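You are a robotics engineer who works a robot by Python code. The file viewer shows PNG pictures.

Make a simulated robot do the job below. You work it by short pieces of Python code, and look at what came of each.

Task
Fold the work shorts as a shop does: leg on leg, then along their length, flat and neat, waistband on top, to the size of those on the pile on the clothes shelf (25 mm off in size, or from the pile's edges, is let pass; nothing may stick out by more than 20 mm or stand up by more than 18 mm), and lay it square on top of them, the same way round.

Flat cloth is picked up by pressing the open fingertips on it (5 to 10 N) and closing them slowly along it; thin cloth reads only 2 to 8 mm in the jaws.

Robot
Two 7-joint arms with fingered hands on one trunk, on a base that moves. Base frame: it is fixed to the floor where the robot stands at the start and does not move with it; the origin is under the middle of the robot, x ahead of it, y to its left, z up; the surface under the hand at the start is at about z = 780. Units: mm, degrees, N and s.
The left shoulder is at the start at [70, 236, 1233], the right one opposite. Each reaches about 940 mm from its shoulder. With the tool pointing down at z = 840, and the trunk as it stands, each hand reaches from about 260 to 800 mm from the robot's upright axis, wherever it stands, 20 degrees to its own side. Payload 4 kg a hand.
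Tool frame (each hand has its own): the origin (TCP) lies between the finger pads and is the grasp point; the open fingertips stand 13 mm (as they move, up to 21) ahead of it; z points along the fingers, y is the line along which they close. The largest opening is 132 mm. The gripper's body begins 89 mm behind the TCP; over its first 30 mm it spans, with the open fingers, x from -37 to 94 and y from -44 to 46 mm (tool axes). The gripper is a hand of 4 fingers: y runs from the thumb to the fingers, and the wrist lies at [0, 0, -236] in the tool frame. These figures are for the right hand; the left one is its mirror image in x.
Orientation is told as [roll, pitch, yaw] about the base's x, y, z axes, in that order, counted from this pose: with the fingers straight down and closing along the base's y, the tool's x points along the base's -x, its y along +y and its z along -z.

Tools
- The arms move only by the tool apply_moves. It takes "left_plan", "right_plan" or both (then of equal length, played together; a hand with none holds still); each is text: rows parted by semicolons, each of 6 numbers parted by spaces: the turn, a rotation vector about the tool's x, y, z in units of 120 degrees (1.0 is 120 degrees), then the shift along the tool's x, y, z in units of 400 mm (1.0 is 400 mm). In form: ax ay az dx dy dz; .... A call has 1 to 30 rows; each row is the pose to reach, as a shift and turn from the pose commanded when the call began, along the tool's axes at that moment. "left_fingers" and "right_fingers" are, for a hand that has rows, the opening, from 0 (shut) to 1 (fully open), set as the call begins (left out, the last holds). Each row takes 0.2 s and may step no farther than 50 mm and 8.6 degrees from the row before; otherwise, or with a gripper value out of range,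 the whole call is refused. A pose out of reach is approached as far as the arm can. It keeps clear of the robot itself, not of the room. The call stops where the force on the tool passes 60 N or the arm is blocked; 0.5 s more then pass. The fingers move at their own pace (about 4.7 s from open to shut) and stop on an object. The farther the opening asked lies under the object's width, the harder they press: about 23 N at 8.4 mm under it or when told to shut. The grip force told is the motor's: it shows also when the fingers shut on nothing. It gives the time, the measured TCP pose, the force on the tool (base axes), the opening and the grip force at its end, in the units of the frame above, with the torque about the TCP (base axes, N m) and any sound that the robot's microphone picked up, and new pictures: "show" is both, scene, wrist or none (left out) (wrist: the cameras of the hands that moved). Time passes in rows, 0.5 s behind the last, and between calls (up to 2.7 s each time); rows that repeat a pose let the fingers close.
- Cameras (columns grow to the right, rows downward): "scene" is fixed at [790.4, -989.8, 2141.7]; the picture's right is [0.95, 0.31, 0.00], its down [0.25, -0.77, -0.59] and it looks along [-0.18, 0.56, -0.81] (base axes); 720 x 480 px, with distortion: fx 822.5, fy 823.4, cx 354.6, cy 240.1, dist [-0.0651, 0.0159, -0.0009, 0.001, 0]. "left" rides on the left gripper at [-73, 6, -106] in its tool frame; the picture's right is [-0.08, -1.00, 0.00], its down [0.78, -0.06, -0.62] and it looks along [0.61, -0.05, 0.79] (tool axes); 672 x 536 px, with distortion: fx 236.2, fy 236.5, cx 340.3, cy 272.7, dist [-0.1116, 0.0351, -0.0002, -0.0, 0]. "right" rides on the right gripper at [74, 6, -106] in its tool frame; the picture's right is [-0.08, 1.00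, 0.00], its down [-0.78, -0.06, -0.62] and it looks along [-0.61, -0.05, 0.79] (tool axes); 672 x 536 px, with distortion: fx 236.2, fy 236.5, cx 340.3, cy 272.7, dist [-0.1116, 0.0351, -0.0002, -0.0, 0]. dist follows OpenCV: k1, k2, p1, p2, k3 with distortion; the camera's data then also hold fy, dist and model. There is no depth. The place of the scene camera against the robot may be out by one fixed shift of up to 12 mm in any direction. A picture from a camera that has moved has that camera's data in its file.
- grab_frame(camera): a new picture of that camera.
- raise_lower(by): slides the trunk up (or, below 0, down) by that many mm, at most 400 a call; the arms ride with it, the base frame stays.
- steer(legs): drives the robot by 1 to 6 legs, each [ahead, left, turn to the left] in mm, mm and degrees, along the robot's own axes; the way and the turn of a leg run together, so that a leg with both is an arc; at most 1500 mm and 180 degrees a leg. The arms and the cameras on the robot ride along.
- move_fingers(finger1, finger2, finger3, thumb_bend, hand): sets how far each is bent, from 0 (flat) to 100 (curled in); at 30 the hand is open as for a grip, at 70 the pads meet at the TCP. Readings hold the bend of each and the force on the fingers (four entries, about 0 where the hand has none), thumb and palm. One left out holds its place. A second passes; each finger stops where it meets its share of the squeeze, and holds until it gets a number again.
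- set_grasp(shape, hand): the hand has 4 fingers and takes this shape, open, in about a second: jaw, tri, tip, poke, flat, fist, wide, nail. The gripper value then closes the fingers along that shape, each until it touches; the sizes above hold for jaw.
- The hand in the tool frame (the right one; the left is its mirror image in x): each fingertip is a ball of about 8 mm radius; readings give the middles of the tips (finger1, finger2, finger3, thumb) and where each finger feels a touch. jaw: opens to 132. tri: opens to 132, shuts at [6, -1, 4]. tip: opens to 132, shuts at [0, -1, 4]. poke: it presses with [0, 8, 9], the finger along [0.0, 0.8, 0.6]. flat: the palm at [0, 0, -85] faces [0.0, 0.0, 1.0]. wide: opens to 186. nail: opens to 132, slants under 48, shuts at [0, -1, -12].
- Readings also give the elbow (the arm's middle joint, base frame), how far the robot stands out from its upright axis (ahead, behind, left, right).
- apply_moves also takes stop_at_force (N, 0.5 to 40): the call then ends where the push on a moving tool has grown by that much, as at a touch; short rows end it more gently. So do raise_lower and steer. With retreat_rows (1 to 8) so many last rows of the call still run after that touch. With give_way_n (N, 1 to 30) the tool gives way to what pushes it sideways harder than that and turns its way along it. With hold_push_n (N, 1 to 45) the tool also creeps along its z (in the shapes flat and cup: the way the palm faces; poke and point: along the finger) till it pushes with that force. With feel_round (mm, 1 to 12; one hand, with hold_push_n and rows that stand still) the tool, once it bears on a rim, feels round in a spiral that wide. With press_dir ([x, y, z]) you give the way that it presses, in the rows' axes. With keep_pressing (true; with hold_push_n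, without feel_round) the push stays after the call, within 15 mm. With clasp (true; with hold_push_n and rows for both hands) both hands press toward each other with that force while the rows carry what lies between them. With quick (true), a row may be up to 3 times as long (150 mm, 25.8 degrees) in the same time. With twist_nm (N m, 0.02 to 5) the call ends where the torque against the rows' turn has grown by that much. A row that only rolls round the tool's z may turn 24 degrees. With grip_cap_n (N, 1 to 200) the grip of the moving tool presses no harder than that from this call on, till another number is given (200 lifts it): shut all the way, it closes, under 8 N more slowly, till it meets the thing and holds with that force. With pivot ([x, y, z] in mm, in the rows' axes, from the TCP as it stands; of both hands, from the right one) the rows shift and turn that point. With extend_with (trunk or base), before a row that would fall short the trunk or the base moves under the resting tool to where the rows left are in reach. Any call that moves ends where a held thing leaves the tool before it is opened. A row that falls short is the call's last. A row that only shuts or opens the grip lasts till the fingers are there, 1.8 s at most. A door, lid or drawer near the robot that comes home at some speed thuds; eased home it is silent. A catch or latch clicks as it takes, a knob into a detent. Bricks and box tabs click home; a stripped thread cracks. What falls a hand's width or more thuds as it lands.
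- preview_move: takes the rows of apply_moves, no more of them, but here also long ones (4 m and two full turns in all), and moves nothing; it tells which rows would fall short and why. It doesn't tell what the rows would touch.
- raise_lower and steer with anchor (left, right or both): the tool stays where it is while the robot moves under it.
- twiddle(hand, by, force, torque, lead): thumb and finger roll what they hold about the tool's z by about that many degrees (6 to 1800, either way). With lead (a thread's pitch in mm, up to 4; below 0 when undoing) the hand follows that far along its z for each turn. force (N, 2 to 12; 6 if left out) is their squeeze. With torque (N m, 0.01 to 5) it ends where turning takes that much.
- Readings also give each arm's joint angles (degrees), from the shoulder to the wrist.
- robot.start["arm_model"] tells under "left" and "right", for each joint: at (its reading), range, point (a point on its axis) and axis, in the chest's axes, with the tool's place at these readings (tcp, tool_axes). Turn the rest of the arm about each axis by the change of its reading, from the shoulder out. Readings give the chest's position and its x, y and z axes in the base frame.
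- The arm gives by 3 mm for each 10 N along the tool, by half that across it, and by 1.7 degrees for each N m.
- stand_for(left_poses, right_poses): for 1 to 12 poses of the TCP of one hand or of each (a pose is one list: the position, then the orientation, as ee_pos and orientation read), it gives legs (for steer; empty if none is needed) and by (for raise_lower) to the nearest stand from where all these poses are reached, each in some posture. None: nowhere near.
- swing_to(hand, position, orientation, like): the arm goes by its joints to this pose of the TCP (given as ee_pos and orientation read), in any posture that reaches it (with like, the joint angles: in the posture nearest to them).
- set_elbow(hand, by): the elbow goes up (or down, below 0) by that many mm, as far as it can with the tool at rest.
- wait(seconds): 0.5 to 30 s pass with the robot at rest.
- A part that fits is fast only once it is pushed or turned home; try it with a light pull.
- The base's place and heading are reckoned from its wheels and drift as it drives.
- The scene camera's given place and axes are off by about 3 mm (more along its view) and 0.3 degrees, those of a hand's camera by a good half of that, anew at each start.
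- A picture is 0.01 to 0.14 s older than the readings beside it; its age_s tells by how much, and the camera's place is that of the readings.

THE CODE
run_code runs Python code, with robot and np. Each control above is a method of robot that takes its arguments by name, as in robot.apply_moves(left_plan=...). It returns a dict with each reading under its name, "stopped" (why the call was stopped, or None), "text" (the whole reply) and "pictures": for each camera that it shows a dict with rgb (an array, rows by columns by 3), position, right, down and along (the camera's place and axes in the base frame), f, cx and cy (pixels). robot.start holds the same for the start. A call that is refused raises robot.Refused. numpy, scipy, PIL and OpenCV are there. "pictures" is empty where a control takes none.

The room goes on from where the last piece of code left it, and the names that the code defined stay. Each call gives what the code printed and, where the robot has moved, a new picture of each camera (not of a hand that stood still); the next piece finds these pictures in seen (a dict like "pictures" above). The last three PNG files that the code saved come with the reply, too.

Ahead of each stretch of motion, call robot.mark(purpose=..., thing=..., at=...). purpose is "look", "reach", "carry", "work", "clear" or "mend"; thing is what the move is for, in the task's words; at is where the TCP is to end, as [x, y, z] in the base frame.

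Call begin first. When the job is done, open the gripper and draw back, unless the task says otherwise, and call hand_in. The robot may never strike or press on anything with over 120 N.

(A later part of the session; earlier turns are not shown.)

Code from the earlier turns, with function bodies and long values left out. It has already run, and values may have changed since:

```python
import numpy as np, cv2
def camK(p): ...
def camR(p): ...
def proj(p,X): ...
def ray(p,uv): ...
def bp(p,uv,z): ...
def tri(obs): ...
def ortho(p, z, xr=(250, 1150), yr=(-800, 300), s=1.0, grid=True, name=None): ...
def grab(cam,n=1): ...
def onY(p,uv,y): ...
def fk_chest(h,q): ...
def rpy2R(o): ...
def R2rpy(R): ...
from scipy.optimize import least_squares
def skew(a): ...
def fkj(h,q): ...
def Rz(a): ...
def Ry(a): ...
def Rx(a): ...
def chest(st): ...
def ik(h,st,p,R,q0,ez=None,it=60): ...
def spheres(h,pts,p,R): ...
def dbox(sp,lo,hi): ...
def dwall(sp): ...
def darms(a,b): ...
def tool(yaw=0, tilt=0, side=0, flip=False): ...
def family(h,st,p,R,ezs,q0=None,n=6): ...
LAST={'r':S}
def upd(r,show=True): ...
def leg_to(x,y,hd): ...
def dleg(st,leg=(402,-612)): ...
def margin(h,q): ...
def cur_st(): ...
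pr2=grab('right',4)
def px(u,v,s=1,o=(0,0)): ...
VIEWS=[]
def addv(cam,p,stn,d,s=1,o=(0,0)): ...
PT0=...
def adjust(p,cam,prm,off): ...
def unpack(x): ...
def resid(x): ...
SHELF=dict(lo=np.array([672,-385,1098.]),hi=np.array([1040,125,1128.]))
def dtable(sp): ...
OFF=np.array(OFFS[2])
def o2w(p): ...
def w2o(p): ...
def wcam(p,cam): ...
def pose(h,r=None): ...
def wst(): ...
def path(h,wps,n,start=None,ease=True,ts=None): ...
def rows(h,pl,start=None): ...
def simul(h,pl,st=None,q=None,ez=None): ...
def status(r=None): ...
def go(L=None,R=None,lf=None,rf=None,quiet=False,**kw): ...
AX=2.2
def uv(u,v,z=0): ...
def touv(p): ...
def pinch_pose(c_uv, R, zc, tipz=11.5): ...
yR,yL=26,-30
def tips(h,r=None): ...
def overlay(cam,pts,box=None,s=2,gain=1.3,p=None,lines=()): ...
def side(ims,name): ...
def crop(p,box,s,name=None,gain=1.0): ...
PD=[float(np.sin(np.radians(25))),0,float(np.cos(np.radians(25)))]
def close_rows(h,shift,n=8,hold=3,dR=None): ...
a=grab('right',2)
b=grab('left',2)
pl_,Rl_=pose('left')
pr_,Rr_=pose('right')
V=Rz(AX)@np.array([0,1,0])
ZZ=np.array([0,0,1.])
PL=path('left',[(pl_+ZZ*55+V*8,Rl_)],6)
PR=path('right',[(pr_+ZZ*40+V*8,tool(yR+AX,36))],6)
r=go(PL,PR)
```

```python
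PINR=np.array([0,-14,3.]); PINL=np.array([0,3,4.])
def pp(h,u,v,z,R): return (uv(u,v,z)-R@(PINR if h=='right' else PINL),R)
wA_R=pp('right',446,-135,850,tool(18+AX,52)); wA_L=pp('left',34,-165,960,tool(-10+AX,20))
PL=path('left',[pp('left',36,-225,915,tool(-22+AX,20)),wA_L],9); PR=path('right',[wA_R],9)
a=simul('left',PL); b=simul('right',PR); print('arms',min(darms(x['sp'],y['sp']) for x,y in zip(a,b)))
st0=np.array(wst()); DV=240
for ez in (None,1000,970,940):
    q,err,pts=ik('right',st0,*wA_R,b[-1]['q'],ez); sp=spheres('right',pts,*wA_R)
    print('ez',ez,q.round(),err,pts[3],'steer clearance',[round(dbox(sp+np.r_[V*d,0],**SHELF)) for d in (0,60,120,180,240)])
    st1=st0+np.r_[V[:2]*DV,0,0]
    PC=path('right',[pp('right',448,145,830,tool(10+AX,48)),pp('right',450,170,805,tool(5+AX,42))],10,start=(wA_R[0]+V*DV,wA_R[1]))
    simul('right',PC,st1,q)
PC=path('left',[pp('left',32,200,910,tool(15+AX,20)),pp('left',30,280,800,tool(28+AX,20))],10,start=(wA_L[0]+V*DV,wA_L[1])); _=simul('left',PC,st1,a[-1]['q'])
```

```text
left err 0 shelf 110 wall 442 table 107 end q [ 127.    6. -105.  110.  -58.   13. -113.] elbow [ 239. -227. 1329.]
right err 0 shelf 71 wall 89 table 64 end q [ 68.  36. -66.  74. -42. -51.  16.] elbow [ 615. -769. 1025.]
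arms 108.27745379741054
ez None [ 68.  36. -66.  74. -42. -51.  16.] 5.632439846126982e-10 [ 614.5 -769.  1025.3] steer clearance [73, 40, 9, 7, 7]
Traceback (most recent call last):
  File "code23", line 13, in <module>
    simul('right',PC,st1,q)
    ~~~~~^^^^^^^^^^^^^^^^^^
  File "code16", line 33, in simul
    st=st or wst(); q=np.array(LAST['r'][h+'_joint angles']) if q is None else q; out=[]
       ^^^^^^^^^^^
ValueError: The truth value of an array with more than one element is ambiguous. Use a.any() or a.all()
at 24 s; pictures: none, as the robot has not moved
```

```python
for tl in (52,60):
  wA_R=pp('right',446,-135,850,tool(18+AX,tl))
  for ez in (1000,970,940,910):
    q,err,pts=ik('right',st0,*wA_R,b[-1]['q'],ez); sp=spheres('right',pts,*wA_R)
    print('tilt',tl,'ez',ez,q.round(),round(err),pts[3],'steer clearance',[round(dbox(sp+np.r_[V*d,0],**SHELF)) for d in (0,60,120,180,240)])
    st1=tuple(st0+np.r_[V[:2]*DV,0,0])
    PC=path('right',[pp('right',448,145,830,tool(10+AX,48)),pp('right',450,170,805,tool(5+AX,42))],10,start=(wA_R[0]+V*DV,wA_R[1]))
    simul('right',PC,st1,q)
PC=path('left',[pp('left',32,200,910,tool(15+AX,20)),pp('left',30,280,800,tool(28+AX,20))],10,start=(wA_L[0]+V*DV,wA_L[1])); _=simul('left',PC,st1,a[-1]['q'])
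```

```text
tilt 52 ez 1000 [ 62.  34. -56.  74. -40. -54.   7.] 0 [ 606.  -768.1 1000. ] steer clearance [73, 45, 20, 16, 16]
right err 0 shelf 16 wall 95 table 42 end q [ 70.  11. -54.  37. -37. -58.   5.] elbow [ 567. -386. 1025.]
tilt 52 ez 970 [ 56.  32. -45.  75. -36. -59.  -4.] 0 [ 592.8 -763.5  970. ] steer clearance [73, 50, 34, 29, 29]
right err 0 shelf 30 wall 95 table 42 end q [ 66.  11. -47.  40. -29. -62.  -6.] elbow [ 563. -391. 1006.]
tilt 52 ez 940 [ 50.  28. -35.  76. -28. -62. -18.] 0 [ 575.5 -754.4  940. ] steer clearance [73, 51, 47, 45, 45]
right err 0 shelf 46 wall 95 table 42 end q [ 63.  10. -41.  43. -19. -66. -18.] elbow [ 555. -391.  987.]
tilt 52 ez 910 [ 44.  22. -26.  77. -17. -65. -37.] 0 [ 552.5 -737.7  910. ] steer clearance [73, 51, 51, 51, 51]
right err 0 shelf 51 wall 95 table 42 end q [ 60.   7. -35.  45.  -6. -68. -33.] elbow [ 543. -386.  971.]
tilt 60 ez 1000 [ 62.  38. -66.  80. -23. -55.   4.] 0 [ 606.1 -791.3 1000. ] steer clearance [100, 77, 56, 52, 52]
right err 0 shelf 25 wall 95 table 42 end q [ 70.  11. -53.  38. -36. -58.   4.] elbow [ 567. -387. 1023.]
tilt 60 ez 970 [ 55.  36. -56.  80. -18. -57.  -8.] 0 [ 593.2 -789.2  970. ] steer clearance [100, 80, 69, 65, 65]
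right err 0 shelf 41 wall 95 table 42 end q [ 66.  11. -45.  41. -27. -63.  -8.] elbow [ 561. -391. 1002.]
tilt 60 ez 940 [ 49.  33. -46.  81. -12. -58. -21.] 0 [ 576.7 -782.   940. ] steer clearance [100, 80, 78, 78, 78]
right err 0 shelf 56 wall 95 table 42 end q [ 62.   9. -39.  44. -17. -66. -21.] elbow [ 553. -391.  984.]
tilt 60 ez 910 [ 43.  28. -37.  81.  -4. -59. -36.] 0 [ 555.6 -767.5  910. ] steer clearance [100, 80, 78, 78, 78]
right err 0 shelf 58 wall 95 table 42 end q [ 59.   7. -35.  45.  -5. -68. -35.] elbow [ 542. -385.  970.]
left err 0 shelf 101 wall 449 table 50 end q [ 112.   18. -123.  107.  -57.   -7.  -98.] elbow [ 222.   94. 1234.]
at 24 s; pictures: none, as the robot has not moved
```

```python
wA_R=pp('right',442,-132,852,tool(18+AX,53)); wA_L=pp('left',46,-175,930,tool(-10+AX,20))
PL=path('left',[pp('left',40,-228,900,tool(-22+AX,20)),wA_L],8); PR=path('right',[wA_R],8)
robot.mark(purpose='work',thing='work shorts',at=[float(v) for v in w2o(PR[-1][0])])
r=go(PL,PR,quiet=True)
ez=r['right_elbow'][2]; print(ez)
LAST['r']=r=robot.set_elbow(hand='right',by=float(935-ez)); status()
p,R=pose('right'); C,c=chest(wst()); sp=spheres('right',fkj('right',r['right_joint angles'])[2]@C.T+c,p,R)
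print([round(dbox(sp+np.r_[V*d,0],**SHELF)) for d in (0,60,120,180,240)])
```

```text
>> ["left joints allow a turn about the tool's z of: [70.0, -290.0]", "right joints allow a turn about the tool's z of: [260.0, -240.0]"]
1023.0
t 27.7 stopped: None stance [  88.8 -627.6   34.6 1122.1]
  left [ 536.2 -463.   934. ] rpy [  0.2 -20.2  -8. ] F [0.2, 0.0, -0.4] open 0.0 grip 23.2 elbow [ 260. -235. 1315.] shelf 112 q [ 125.    4. -106.  110.  -57.    9. -112.]
      tips [[-23.2, 78.2, 4.2], [-0.4, 11.3, 5.4], [23.1, 89.0, -1.3], [-0.6, -5.8, 2.9]] ff [0.1, 0.0, 0.1, 0.0, 0.0, 0.0]
  right [ 925.2 -388.6  853.1] rpy [  0.  -52.6  20.6] F [1.2, -0.7, -0.3] open 6.1 grip 23.2 elbow [ 579. -760.  940.] shelf 67 q [ 50.  28. -37.  78. -29. -63. -16.]
      tips [[22.3, 78.3, 4.3], [-0.1, -9.2, 0.1], [-22.9, 78.0, 4.0], [-0.2, -20.0, 2.3]] ff [0.1, 0.1, 0.1, 0.0, 0.0, 0.1]
[67, 46, 42, 40, 40]
at 28 s; pictures: scene, right, left
```

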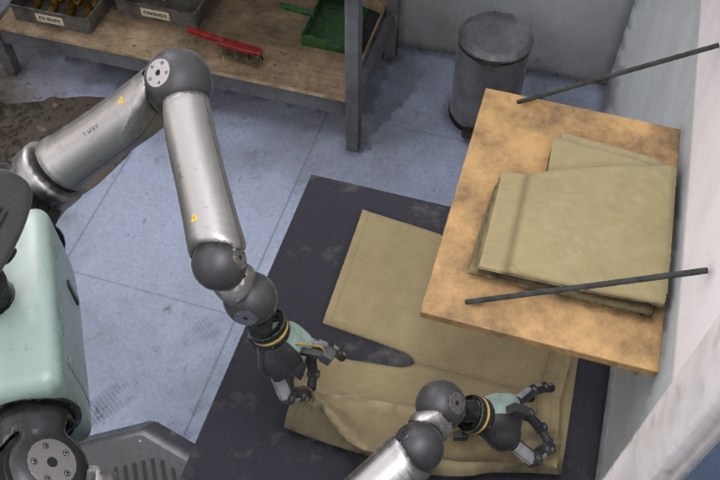

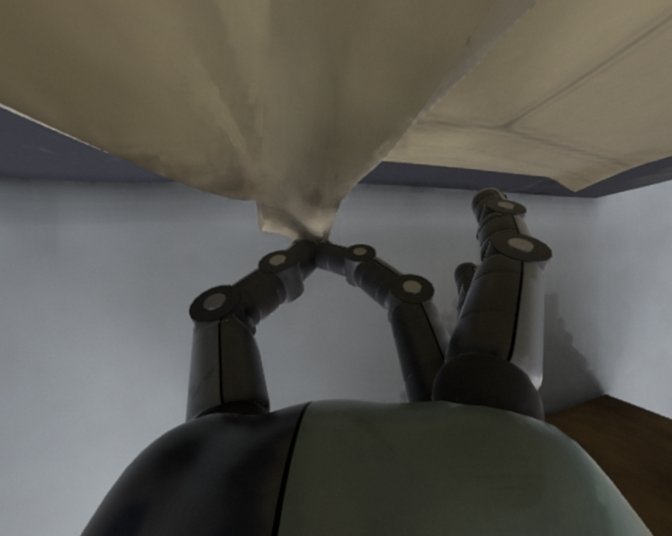

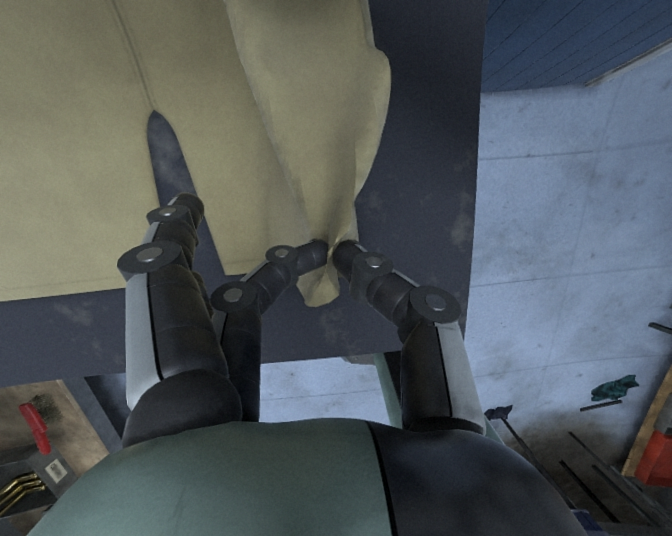

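```python
def steer_w(x,y,hd,**kw):
    p=w2o([x,y,0]); LAST['r']=r=robot.steer(legs=[leg_to(p[0],p[1],hd-OFF[2])],**kw); status(); return r
s=wst(); t=np.array([s[0],s[1],0])+V*240
robot.mark(purpose='work',thing='work shorts',at=[float(v) for v in w2o(pose('right')[0]+V*240)])
r=steer_w(t[0],t[1],s[2])
print(touv(pose('left')[0]),touv(pose('right')[0]))
```

```text
t 30.4 stopped: stopped in leg 1: the held thing left the tool; the commanded pose is now the measured one stance [  86.  -486.6   34.5 1122.2]
  left [ 530.9 -318.   933.6] rpy [  0.2 -20.2  -7.8] F [-0.2, -0.1, -0.5] open 0.0 grip 22.7 elbow [ 253.  -91. 1314.] shelf 91 q [ 125.    4. -106.  110.  -57.    9. -112.]
      tips [[-23.2, 78.2, 4.2], [-0.4, 11.3, 5.4], [23.1, 89.0, -1.3], [-0.6, -5.8, 2.9]] ff [0.1, 0.0, 0.1, 0.0, 0.0, 0.0]
  right [ 919.8 -244.   853.9] rpy [ -0.1 -52.8  20.8] F [1.4, -0.7, 0.3] open 0.0 grip 23.4 elbow [ 574. -618.  941.] shelf 40 q [ 50.  29. -38.  79. -29. -63. -16.]
      tips [[23.0, 100.4, -9.7], [0.8, 3.5, 5.2], [-23.3, 102.0, -12.4], [-0.3, -9.1, 3.8]] ff [0.0, 0.0, 0.1, 0.0, 0.0, 0.0]
[ 43.7 -33.2 933.6] [435.1  25.8 853.9]
at 30 s; pictures: scene, right, left
```

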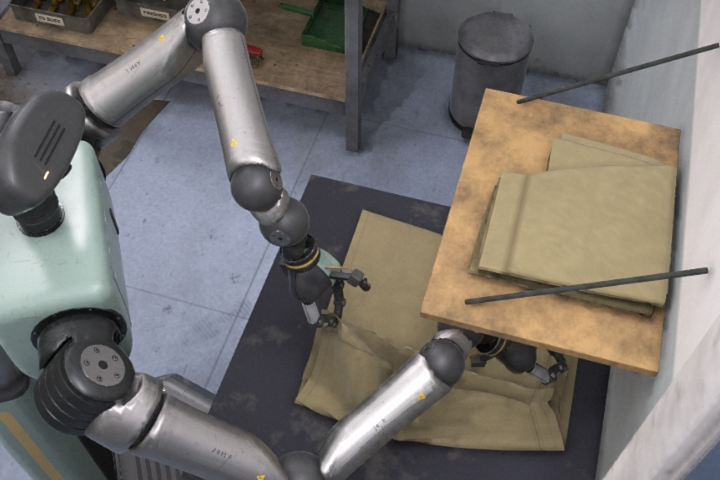

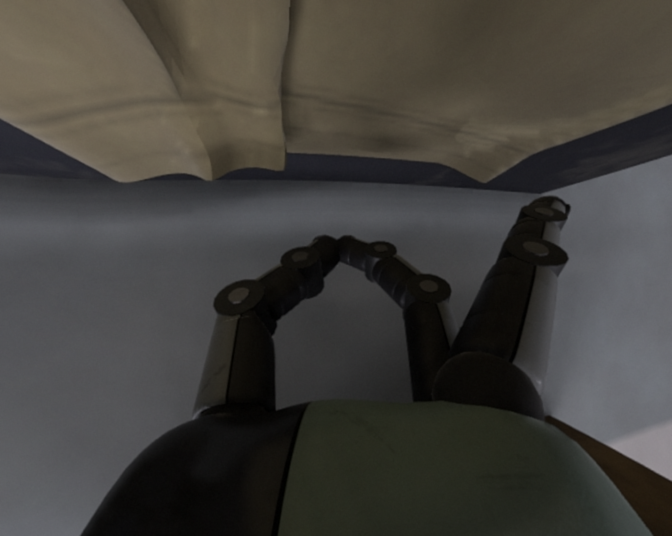

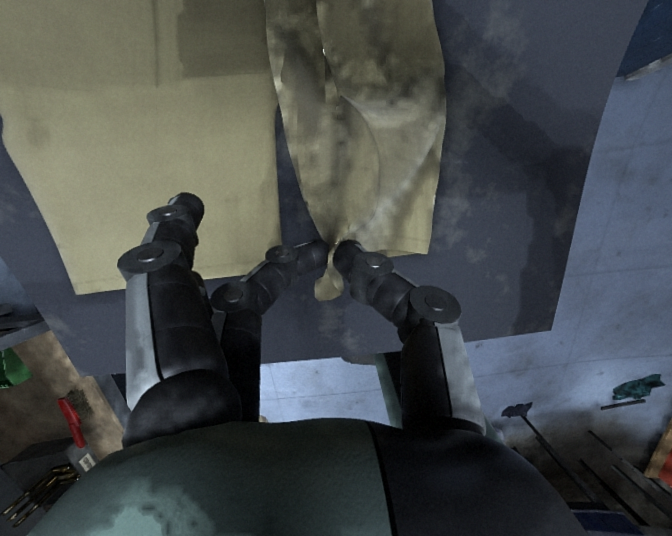

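```python
sc=grab('scene',3); a=grab('right',3); b=grab('left',3)
crop(sc,(270,270,610,480),4,'a.png',1.3)
crop(a,(0,0,672,260),2.2,'b.png',2.2)
side([ortho(wcam(sc,'scene'),782,xr=(440,1040),yr=(-520,-120),s=1.6),ortho(wcam(b,'left'),782,xr=(440,1040),yr=(-520,-120),s=1.6)],'c.png')
```

```text
at 31 s; pictures: a.png, b.png, c.png
```

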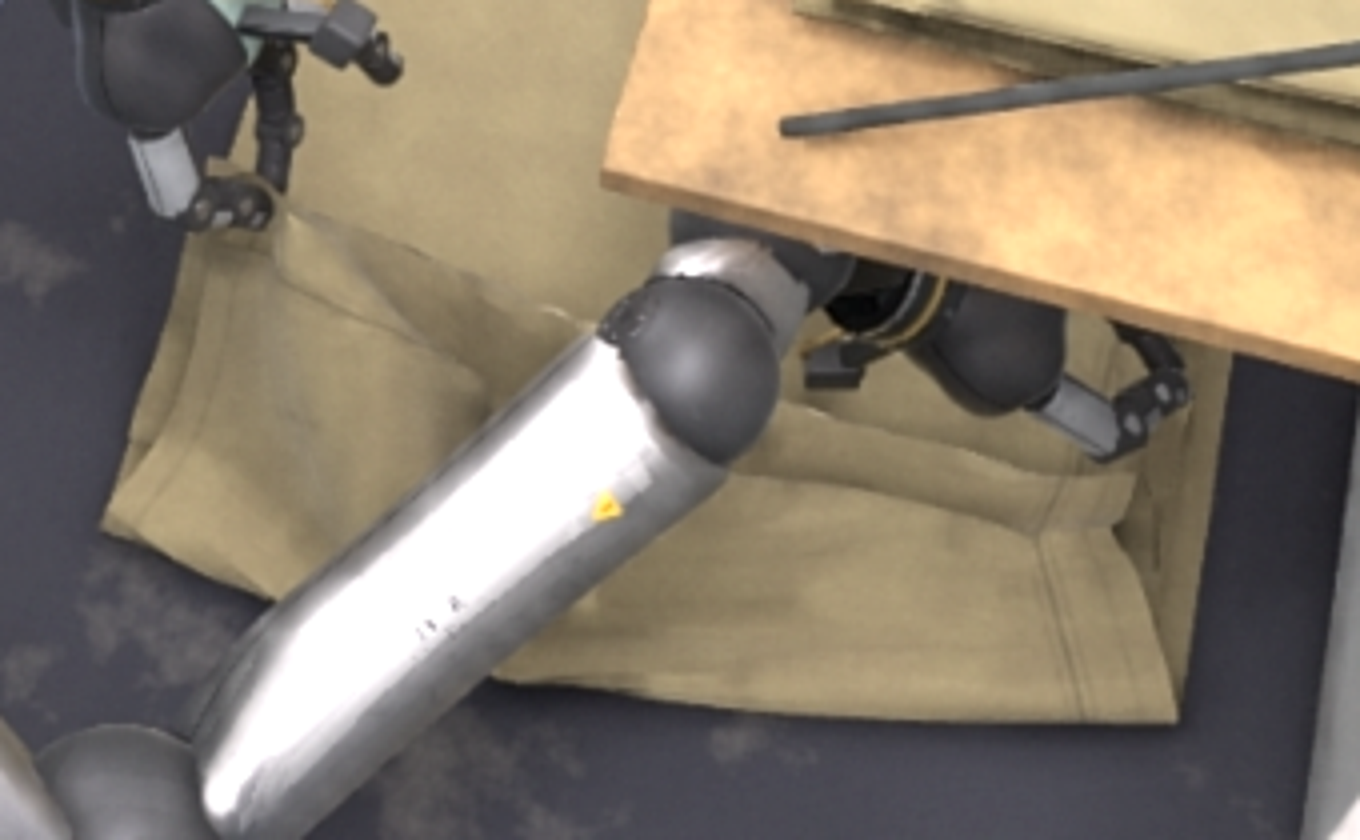

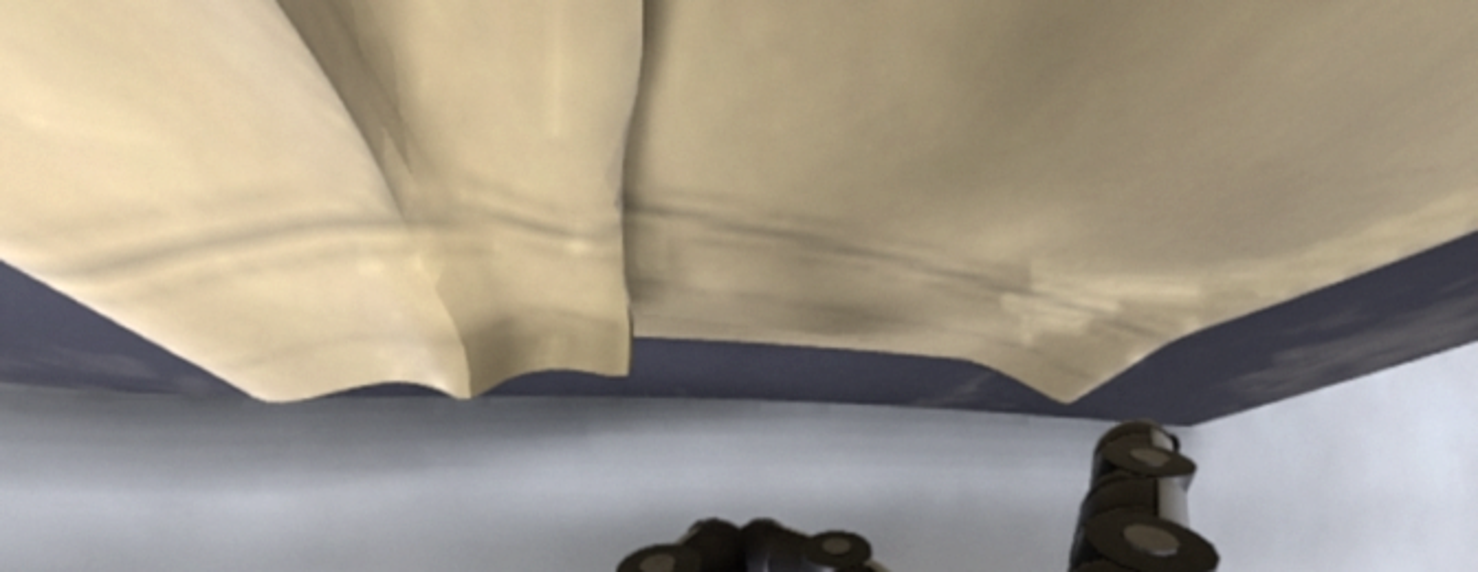

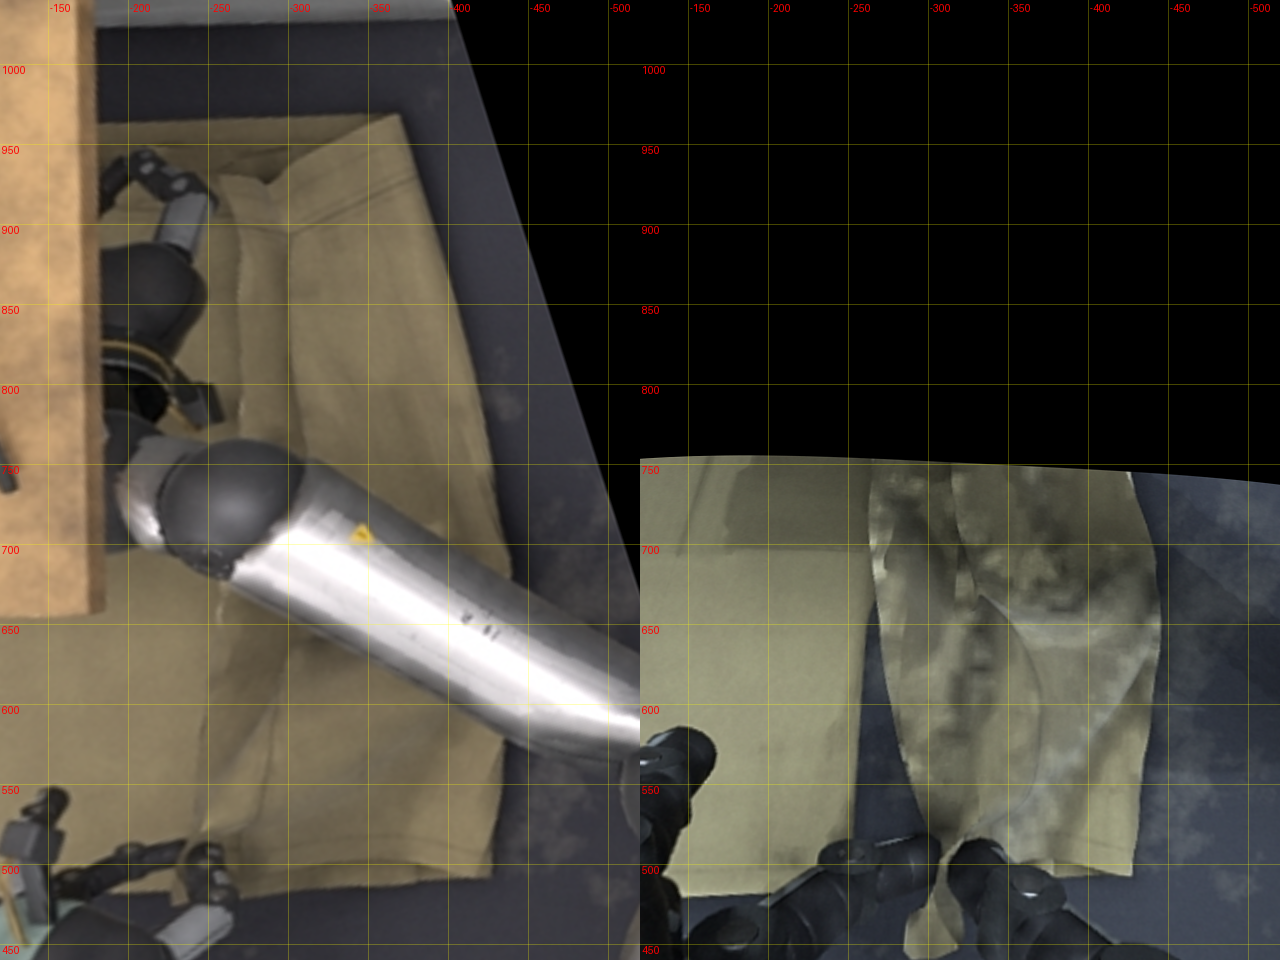

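```python
addv('left',b,3,dict(B=(551,331),H1=(76,294)))
addv('right',a,3,dict(D=(1190,425)),2.2)
addv('right',pr2,2,dict(),1)
PT0['D']=(1018,112); names=list(PT0)
def unpack(x):
    P={n:x[2*i:2*i+2] for i,n in enumerate(names)}; k=2*len(names)
    zt,zc,zs=x[k:k+3]; k+=3
    cams={c:x[k+6*i:k+6*i+6] for i,c in enumerate(('scene','right','left'))}; k+=18
    offs={0:None,1:x[k:k+3],2:x[k+3:k+6],3:x[k+6:k+9]}
    def X(n):
        if n=='SBLt': return np.r_[P['SBL'],zs]
        if n=='SBLu': return np.r_[P['SBL'],zs-18]
        return np.r_[P[n],zt if n in 'ABCD' else zc]
    return X,cams,offs,(zt,zc,zs)
def resid(x):
    X,cams,offs,z=unpack(x); r=[]
    for cam,p,s,d in VIEWS:
        q=adjust(p,cam,cams[cam],offs[s])
        for n,uv_ in d.items(): r+=list((proj(q,X(n))[0]-uv_)/0.8)
    r+=list(cams['scene']/[7,7,8,.3,.3,.3])+list(cams['right']/[3,3,3,.35,.35,.35])+list(cams['left']/[3,3,3,.35,.35,.35])+[(z[1]-z[0]-3)/1.5,(z[0]-778)/1.0]
    r+=list((offs[3]-offs[2])/[3,3,.3])+list((X('D')-X('A')-X('C')+X('B'))[:2]/1.)
    return np.array(r)
x0=np.r_[np.ravel([PT0[n] for n in names]),778,781,1116,np.zeros(27)]
sol=least_squares(resid,x0); X,CAMS,OFFS,Z=unpack(sol.x)
print('rms',np.sqrt(np.mean(sol.fun**2)),'z',Z); print(CAMS,OFFS)
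for n in names:
    print(n,X(n if n!='SBL' else 'SBLt'))
OFF=np.array(OFFS[3])
A_=wcam(a,'right'); S_=wcam(sc,'scene')
for nm,u1,u2 in (('crease',(630,377),(1135,478)),('peak',(469,398),(1113,527)),('outer',(275,402),(1178,722)),('seam low',(415,220),(1040,535)),('crease low',(622,240),(1068,478))):
    print(nm,*tri([(A_,px(*u1,2.2)),(S_,px(*u2,4,(270,270)))]))
```

```text
rms 0.8515296024669169 z (np.float64(777.0856610729662), np.float64(782.8387737035379), np.float64(1129.7403741689961))
{'scene': array([ 0.7, -0.6,  5.6,  0. , -0.3, -0.3]), 'right': array([ 3.7,  5.8,  5.6, -0.1, -0.4, -0.5]), 'left': array([ 3.5, -2.4,  0.5, -0.6, -0.4, -0.3])} {0: None, 1: array([ 3.7, -6.3, -1.1]), 2: array([  8.6, -11.6,  -1.6]), 3: array([11.4, -9.2, -1.7])}
A [343.6  90.8 777.1]
B [ 359.7 -632.6  777.1]
C [1031.4 -619.8  777.1]
H1 [480.1  30.9 782.8]
H2 [ 489.1 -253.6  782.8]
H3 [ 491.3 -320.8  782.8]
H4 [ 502.  -601.8  782.8]
K [ 675.9 -281.   782.8]
F [ 906.7 -269.4  782.8]
Wc [ 938.1 -468.3  782.8]
SBL [1018.8  100.5 1129.7]
D [1014.9  103.3  777.1]
crease [ 929.9 -266.4  808. ] [3.1541441653560667, 3.154144165355962]
peak [ 923.7 -300.2  817.5] [1.0448982372597204, 1.0448982372596873]
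outer [ 972.4 -366.   797. ] [6.6291042925517925, 6.629104292551705]
seam low [ 896.  -303.1  797.4] [1.5169467873261349, 1.5169467873258957]
crease low [ 902.8 -268.6  792.2] [1.90653374828434, 1.9065337482843892]
at 31 s; pictures: none, as the robot has not moved
```

```python
O=np.array([490.5,-286.3,0]); ZT=778
SHELF=dict(lo=np.array([672,-388,1100.]),hi=np.array([1040,120,1132.]))
def dtable(sp): return dbox(sp,np.array([335,-640,740]),np.array([1030,95,778]))
RR=tool(10,33)@Rx(-3)
print('fingers side raised:',(RR@np.array([0,100,0]))[2])
if (RR@np.array([0,100,0]))[2]<0: RR=tool(10,33)@Rx(3)
def tcp_for(c,R,off=(0,-1.5,4.5)): return np.array(c,float)-R@np.array(off)
pR=tcp_for((906,-304,832),RR)
PR=path('right',[(pR,RR)],8); _=simul('right',PR+[(pR-ZZ*35,RR)])
robot.mark(purpose='mend',thing='work shorts',at=[float(v) for v in w2o(pR)])
r=go(R=PR,rf=42/132)
T=tips('right')[[1,3]]; G=T.copy(); G[:,2]=797; print(T)
overlay('right',np.r_[T,G],(170,100,520,320),4,2.2).save('a.png')
```

```text
fingers side raised: 4.389262614623657
right err 0 shelf 16 wall 108 table 35 end q [ 47.  18. -12.  68. -53. -77. -11.] elbow [ 553. -572.  920.]
t 33.5 stopped: None stance [  86.8 -480.9   34.1 1122.2]
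  left [ 532.6 -316.   933.7] rpy [  0.3 -20.2  -8.2] F [0.1, -0.2, -0.4] open 0.0 grip 22.7 elbow [ 256.  -87. 1314.] shelf 90 q [ 125.    4. -106.  110.  -57.    9. -112.]
      tips [[-23.2, 78.2, 4.2], [-0.4, 11.3, 5.4], [23.1, 89.0, -1.3], [-0.6, -5.8, 2.9]] ff [0.0, 0.0, 0.0, 0.0, 0.0, 0.1]
  right [ 902.9 -303.6  836. ] rpy [  2.9 -32.9   9.8] F [1.1, -0.6, 0.2] open 42.2 grip 0.1 elbow [ 551. -551.  923.] shelf 10 q [ 49.  14.  -4.  71. -58. -84. -11.]
      tips [[22.6, 94.8, -6.4], [-0.1, 29.8, 6.3], [-22.9, 103.8, -12.1], [0.0, -30.3, 5.1]] ff [0.1, 0.0, 0.1, 0.0, 0.0, 0.0]
   >> ["right joints allow a turn about the tool's z of: [300.0, -250.0]"]
[[ 900.4 -273.5  832. ]
 [ 911.5 -332.5  830.4]]
at 34 s; pictures: scene, right, a.png
```

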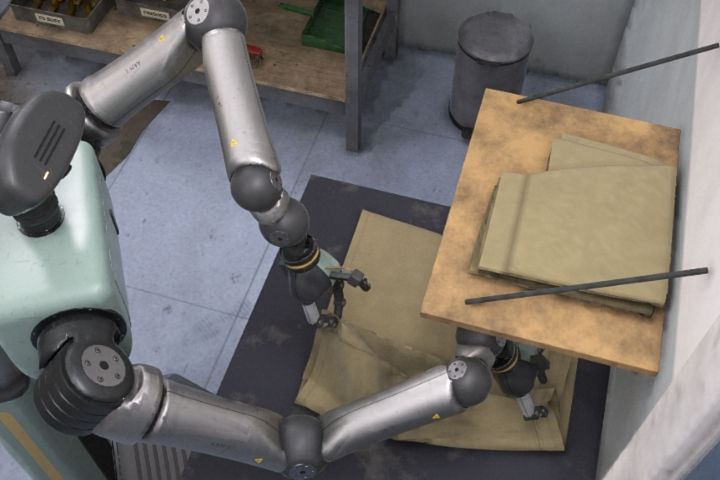

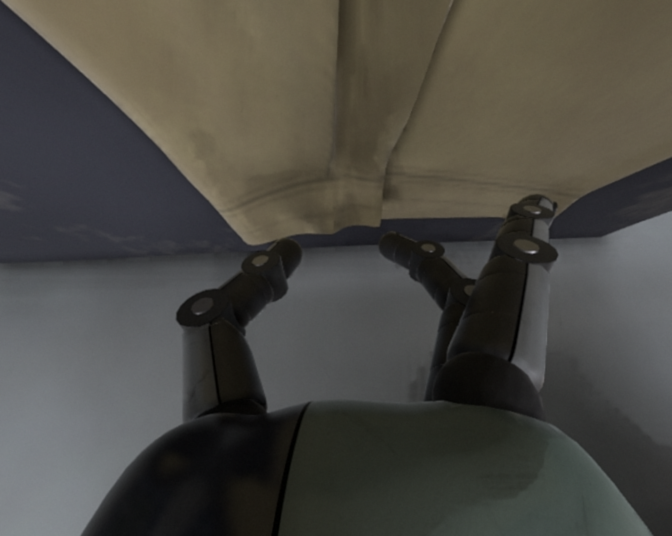

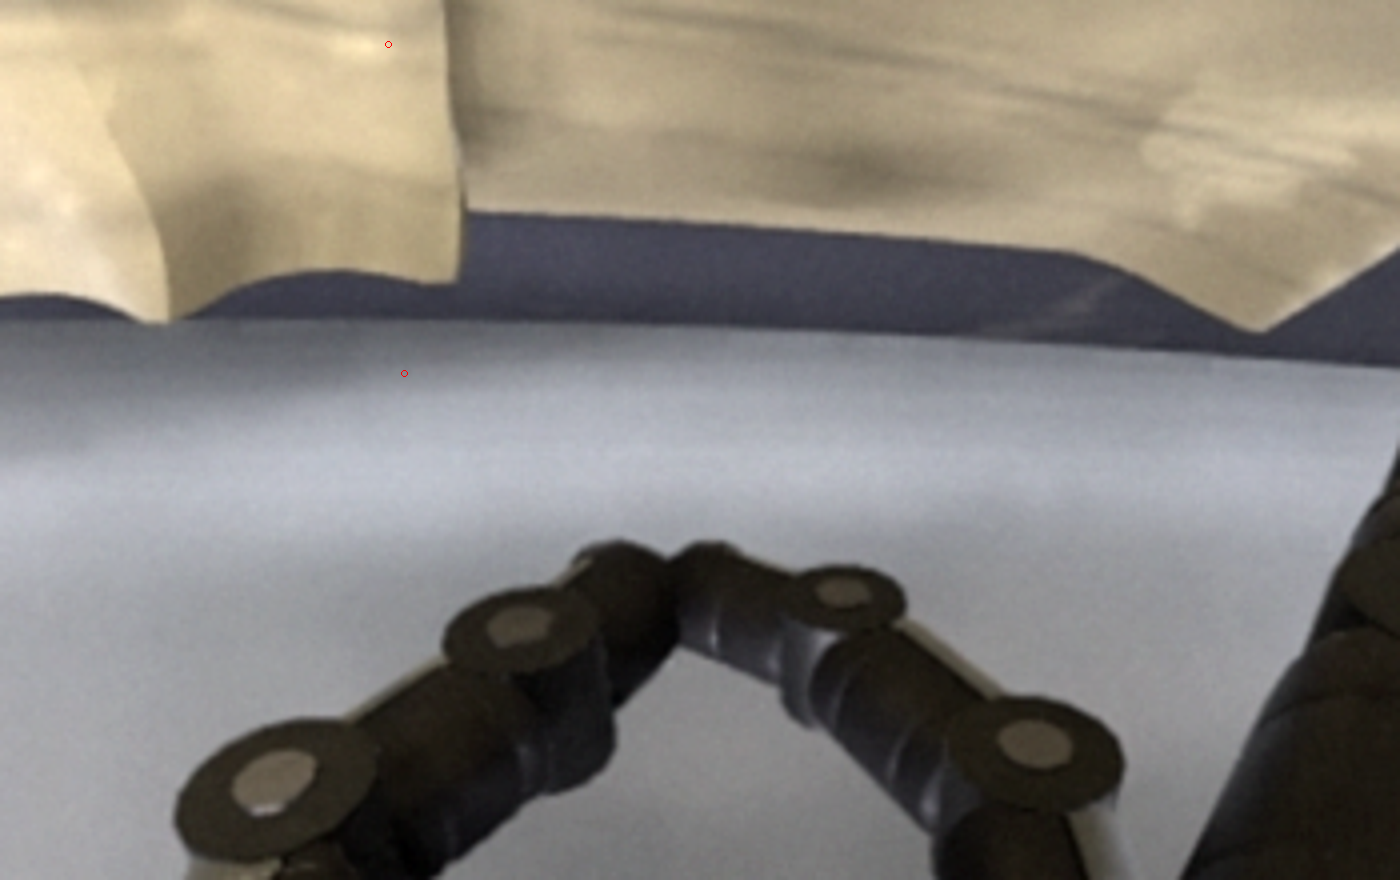

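```python
a2=grab('right',3)
T=tips('right')[[1,3]]; G=T.copy(); G[:,2]=797
overlay('right',np.r_[T,G,[[923.7,-300.2,817.5],[929.9,-266.4,808],[896,-303,797.4],[902.8,-268.6,792.2]]],(220,120,470,300),5,2.4,p=a2).save('a.png')
```

```text
at 34 s; pictures: a.png
```

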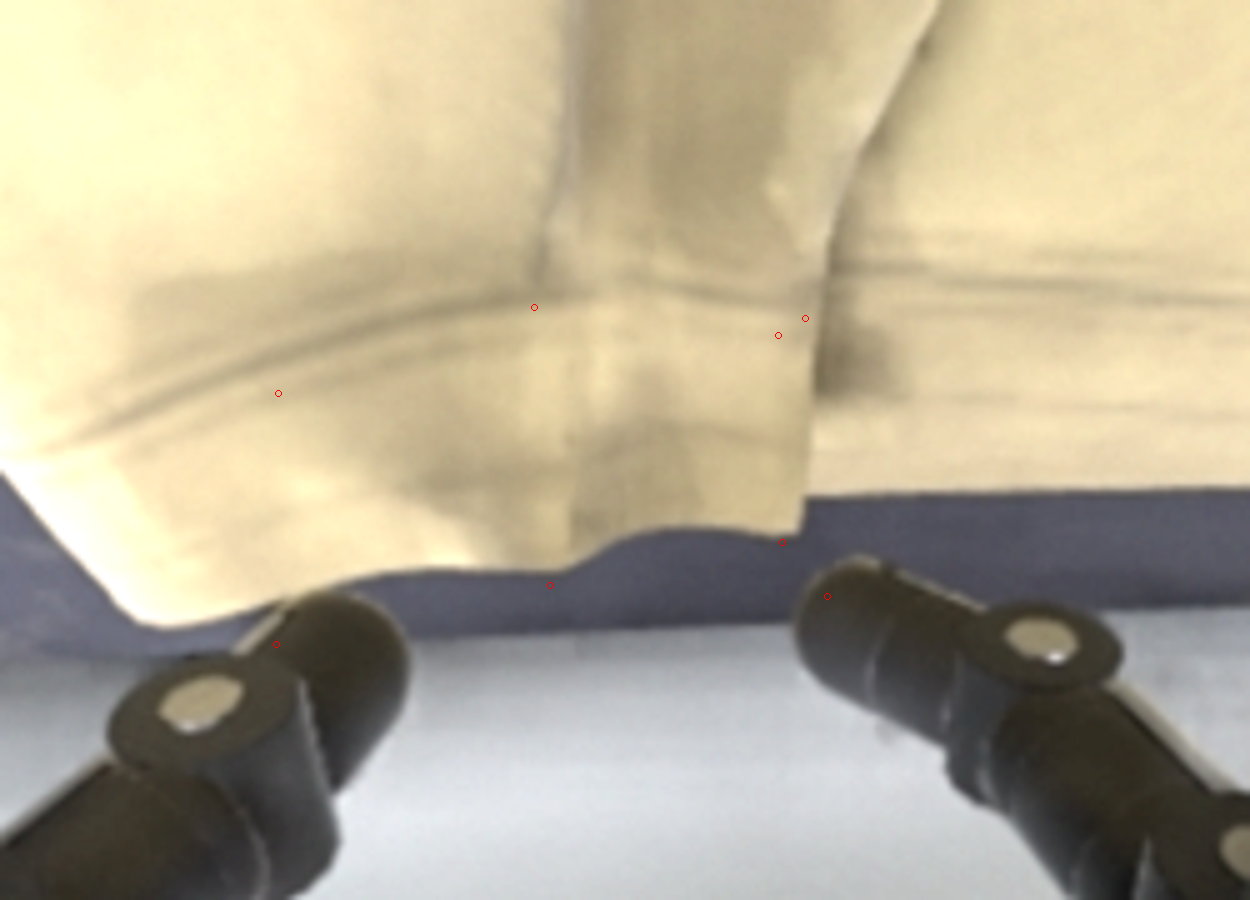

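```python
def vdir(h):
    R=pose(h)[1]; return [float(v) for v in R.T@np.array([0,0,-1.])]
pr_,Rr_=pose('right')
PR=path('right',[(pr_+[1,-6,-22],Rr_)],3); PR+=[PR[-1]]*5
robot.mark(purpose='mend',thing='work shorts',at=[float(v) for v in w2o(pr_+[1,-6,-36])])
r=go(R=PR,hold_push_n=3,press_dir=vdir('right'))
print(tips('right')); a2=grab('right',2)
crop(a2,(220,120,470,300),5,'a.png',2.4)
```

```text
t 35.5 stopped: None stance [  86.8 -480.9   34.1 1122.2]
  left [ 532.6 -315.9  933.7] rpy [  0.3 -20.2  -8.2] F [0.0, -0.3, -0.4] open 0.0 grip 23.0 elbow [ 256.  -86. 1314.] shelf 90 q [ 125.    4. -106.  110.  -57.    9. -112.]
      tips [[-23.2, 78.2, 4.2], [-0.4, 11.3, 5.4], [23.1, 89.0, -1.3], [-0.6, -5.8, 2.9]] ff [0.0, 0.1, 0.0, 0.0, 0.1, 0.0]
  right [ 904.  -309.2  804.7] rpy [  2.9 -32.8   9.8] F [1.0, -0.7, -0.1] open 42.2 grip 0.1 elbow [ 550. -571.  915.] shelf 41 q [ 46.  18.  -8.  71. -55. -79. -11.]
      tips [[22.6, 94.8, -6.4], [-0.1, 29.8, 6.3], [-22.9, 103.8, -12.1], [0.0, -30.3, 5.1]] ff [0.0, 0.0, 0.0, 0.1, 0.0, 0.0]
   >> ["right joints allow a turn about the tool's z of: [280.0, -250.0]"]
[[ 863.3 -220.5  801.9]
 [ 901.5 -279.1  800.7]
 [ 896.2 -206.   831.7]
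 [ 912.6 -338.2  799.1]]
at 36 s; pictures: scene, right, a.png
```

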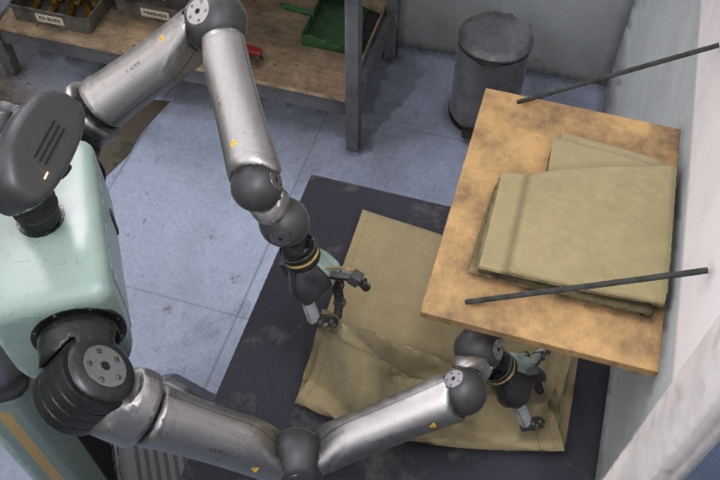

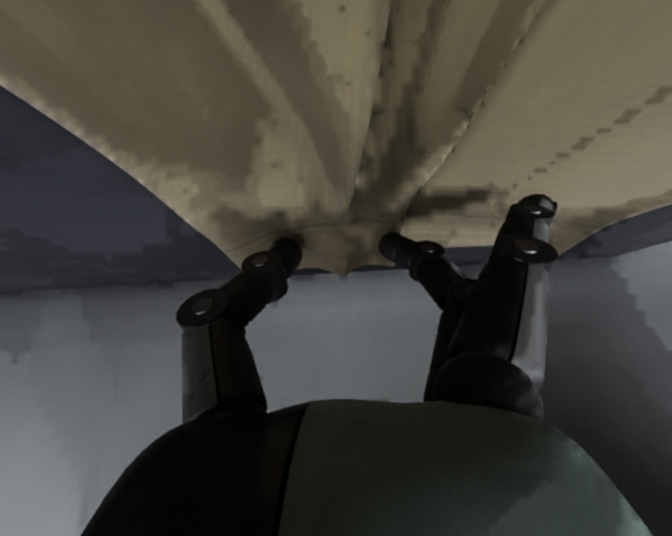

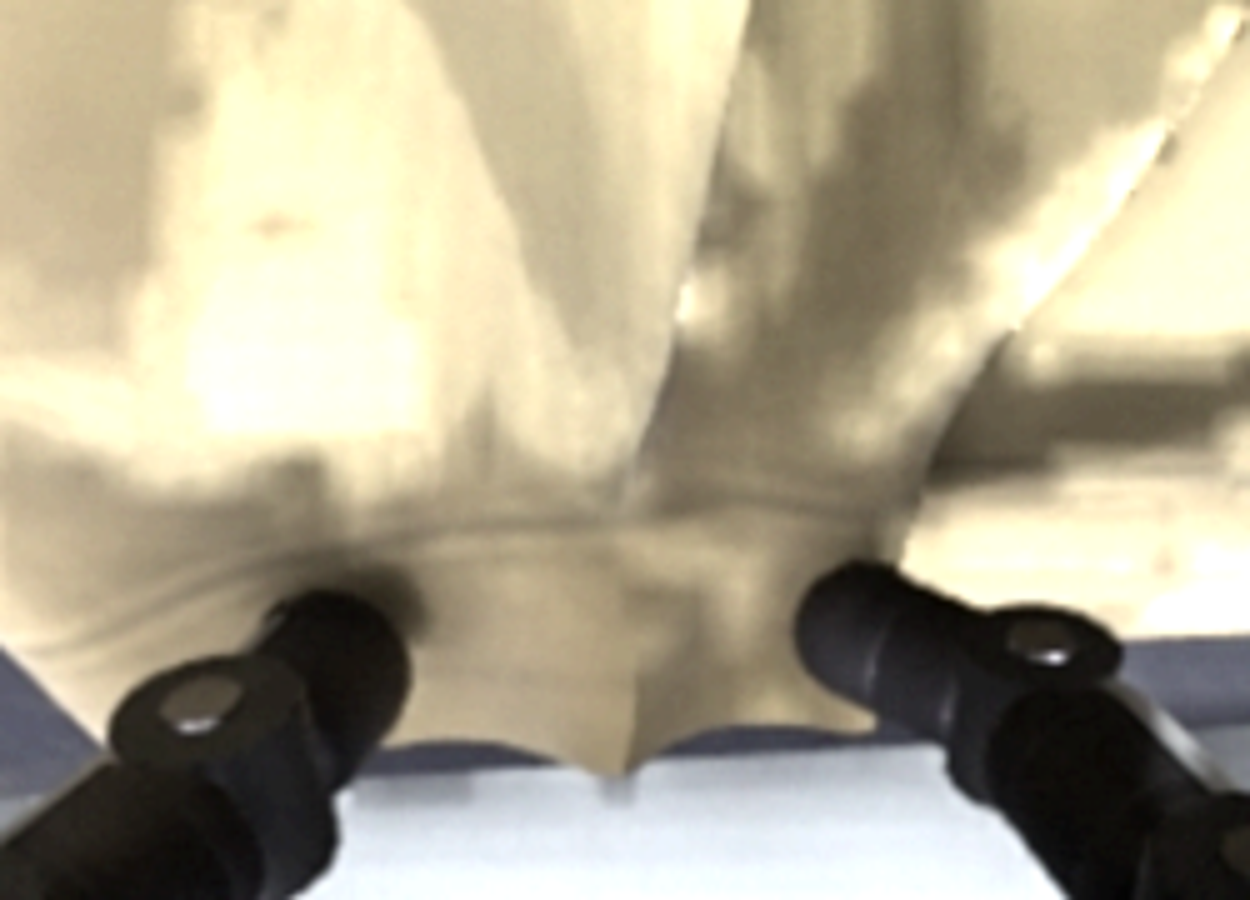

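```python
pr_,Rr_=pose('right'); g=pr_+[0,1,-6.5]
PR=[(g,Rr_)]*9+path('right',[(g+ZZ*28+V*10,tool(10,42))],4,start=(g,Rr_))
o=simul('right',PR); assert min(x['shelf'] for x in o)>25
robot.mark(purpose='mend',thing='work shorts',at=[float(v) for v in w2o(PR[-1][0])])
r=go(R=PR,rf=0)
a2=grab('right',2); crop(a2,(220,120,470,300),5,'a.png',2.0)
```

```text
right err 0 shelf 43 wall 113 table 33 end q [ 46.  23. -23.  77. -43. -77.  -9.] elbow [ 557. -598.  919.]
t 38.6 stopped: None stance [  86.8 -480.9   34.1 1122.2]
  left [ 532.6 -315.9  933.7] rpy [  0.2 -20.2  -8.2] F [0.1, -0.2, -0.3] open 0.0 grip 23.5 elbow [ 256.  -86. 1314.] shelf 90 q [ 125.    4. -106.  110.  -57.    9. -112.]
      tips [[-23.2, 78.2, 4.2], [-0.4, 11.3, 5.4], [23.1, 89.0, -1.3], [-0.6, -5.8, 2.9]] ff [0.0, 0.1, 0.1, 0.1, 0.1, 0.0]
  right [ 903.6 -298.   827. ] rpy [  0.2 -42.2   9.8] F [1.0, -0.9, 0.0] open 0.0 grip 22.8 elbow [ 556. -599.  915.] shelf 39 q [ 45.  23. -22.  79. -44. -78.  -8.]
      tips [[23.4, 84.4, 1.7], [-0.4, 3.6, 6.4], [-22.8, 87.1, -0.6], [0.0, -11.9, 5.3]] ff [0.1, 0.0, 0.0, 0.0, 0.0, 0.0]
   >> ["right joints allow a turn about the tool's z of: [250.0, -250.0]"]
at 39 s; pictures: scene, right, a.png
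```

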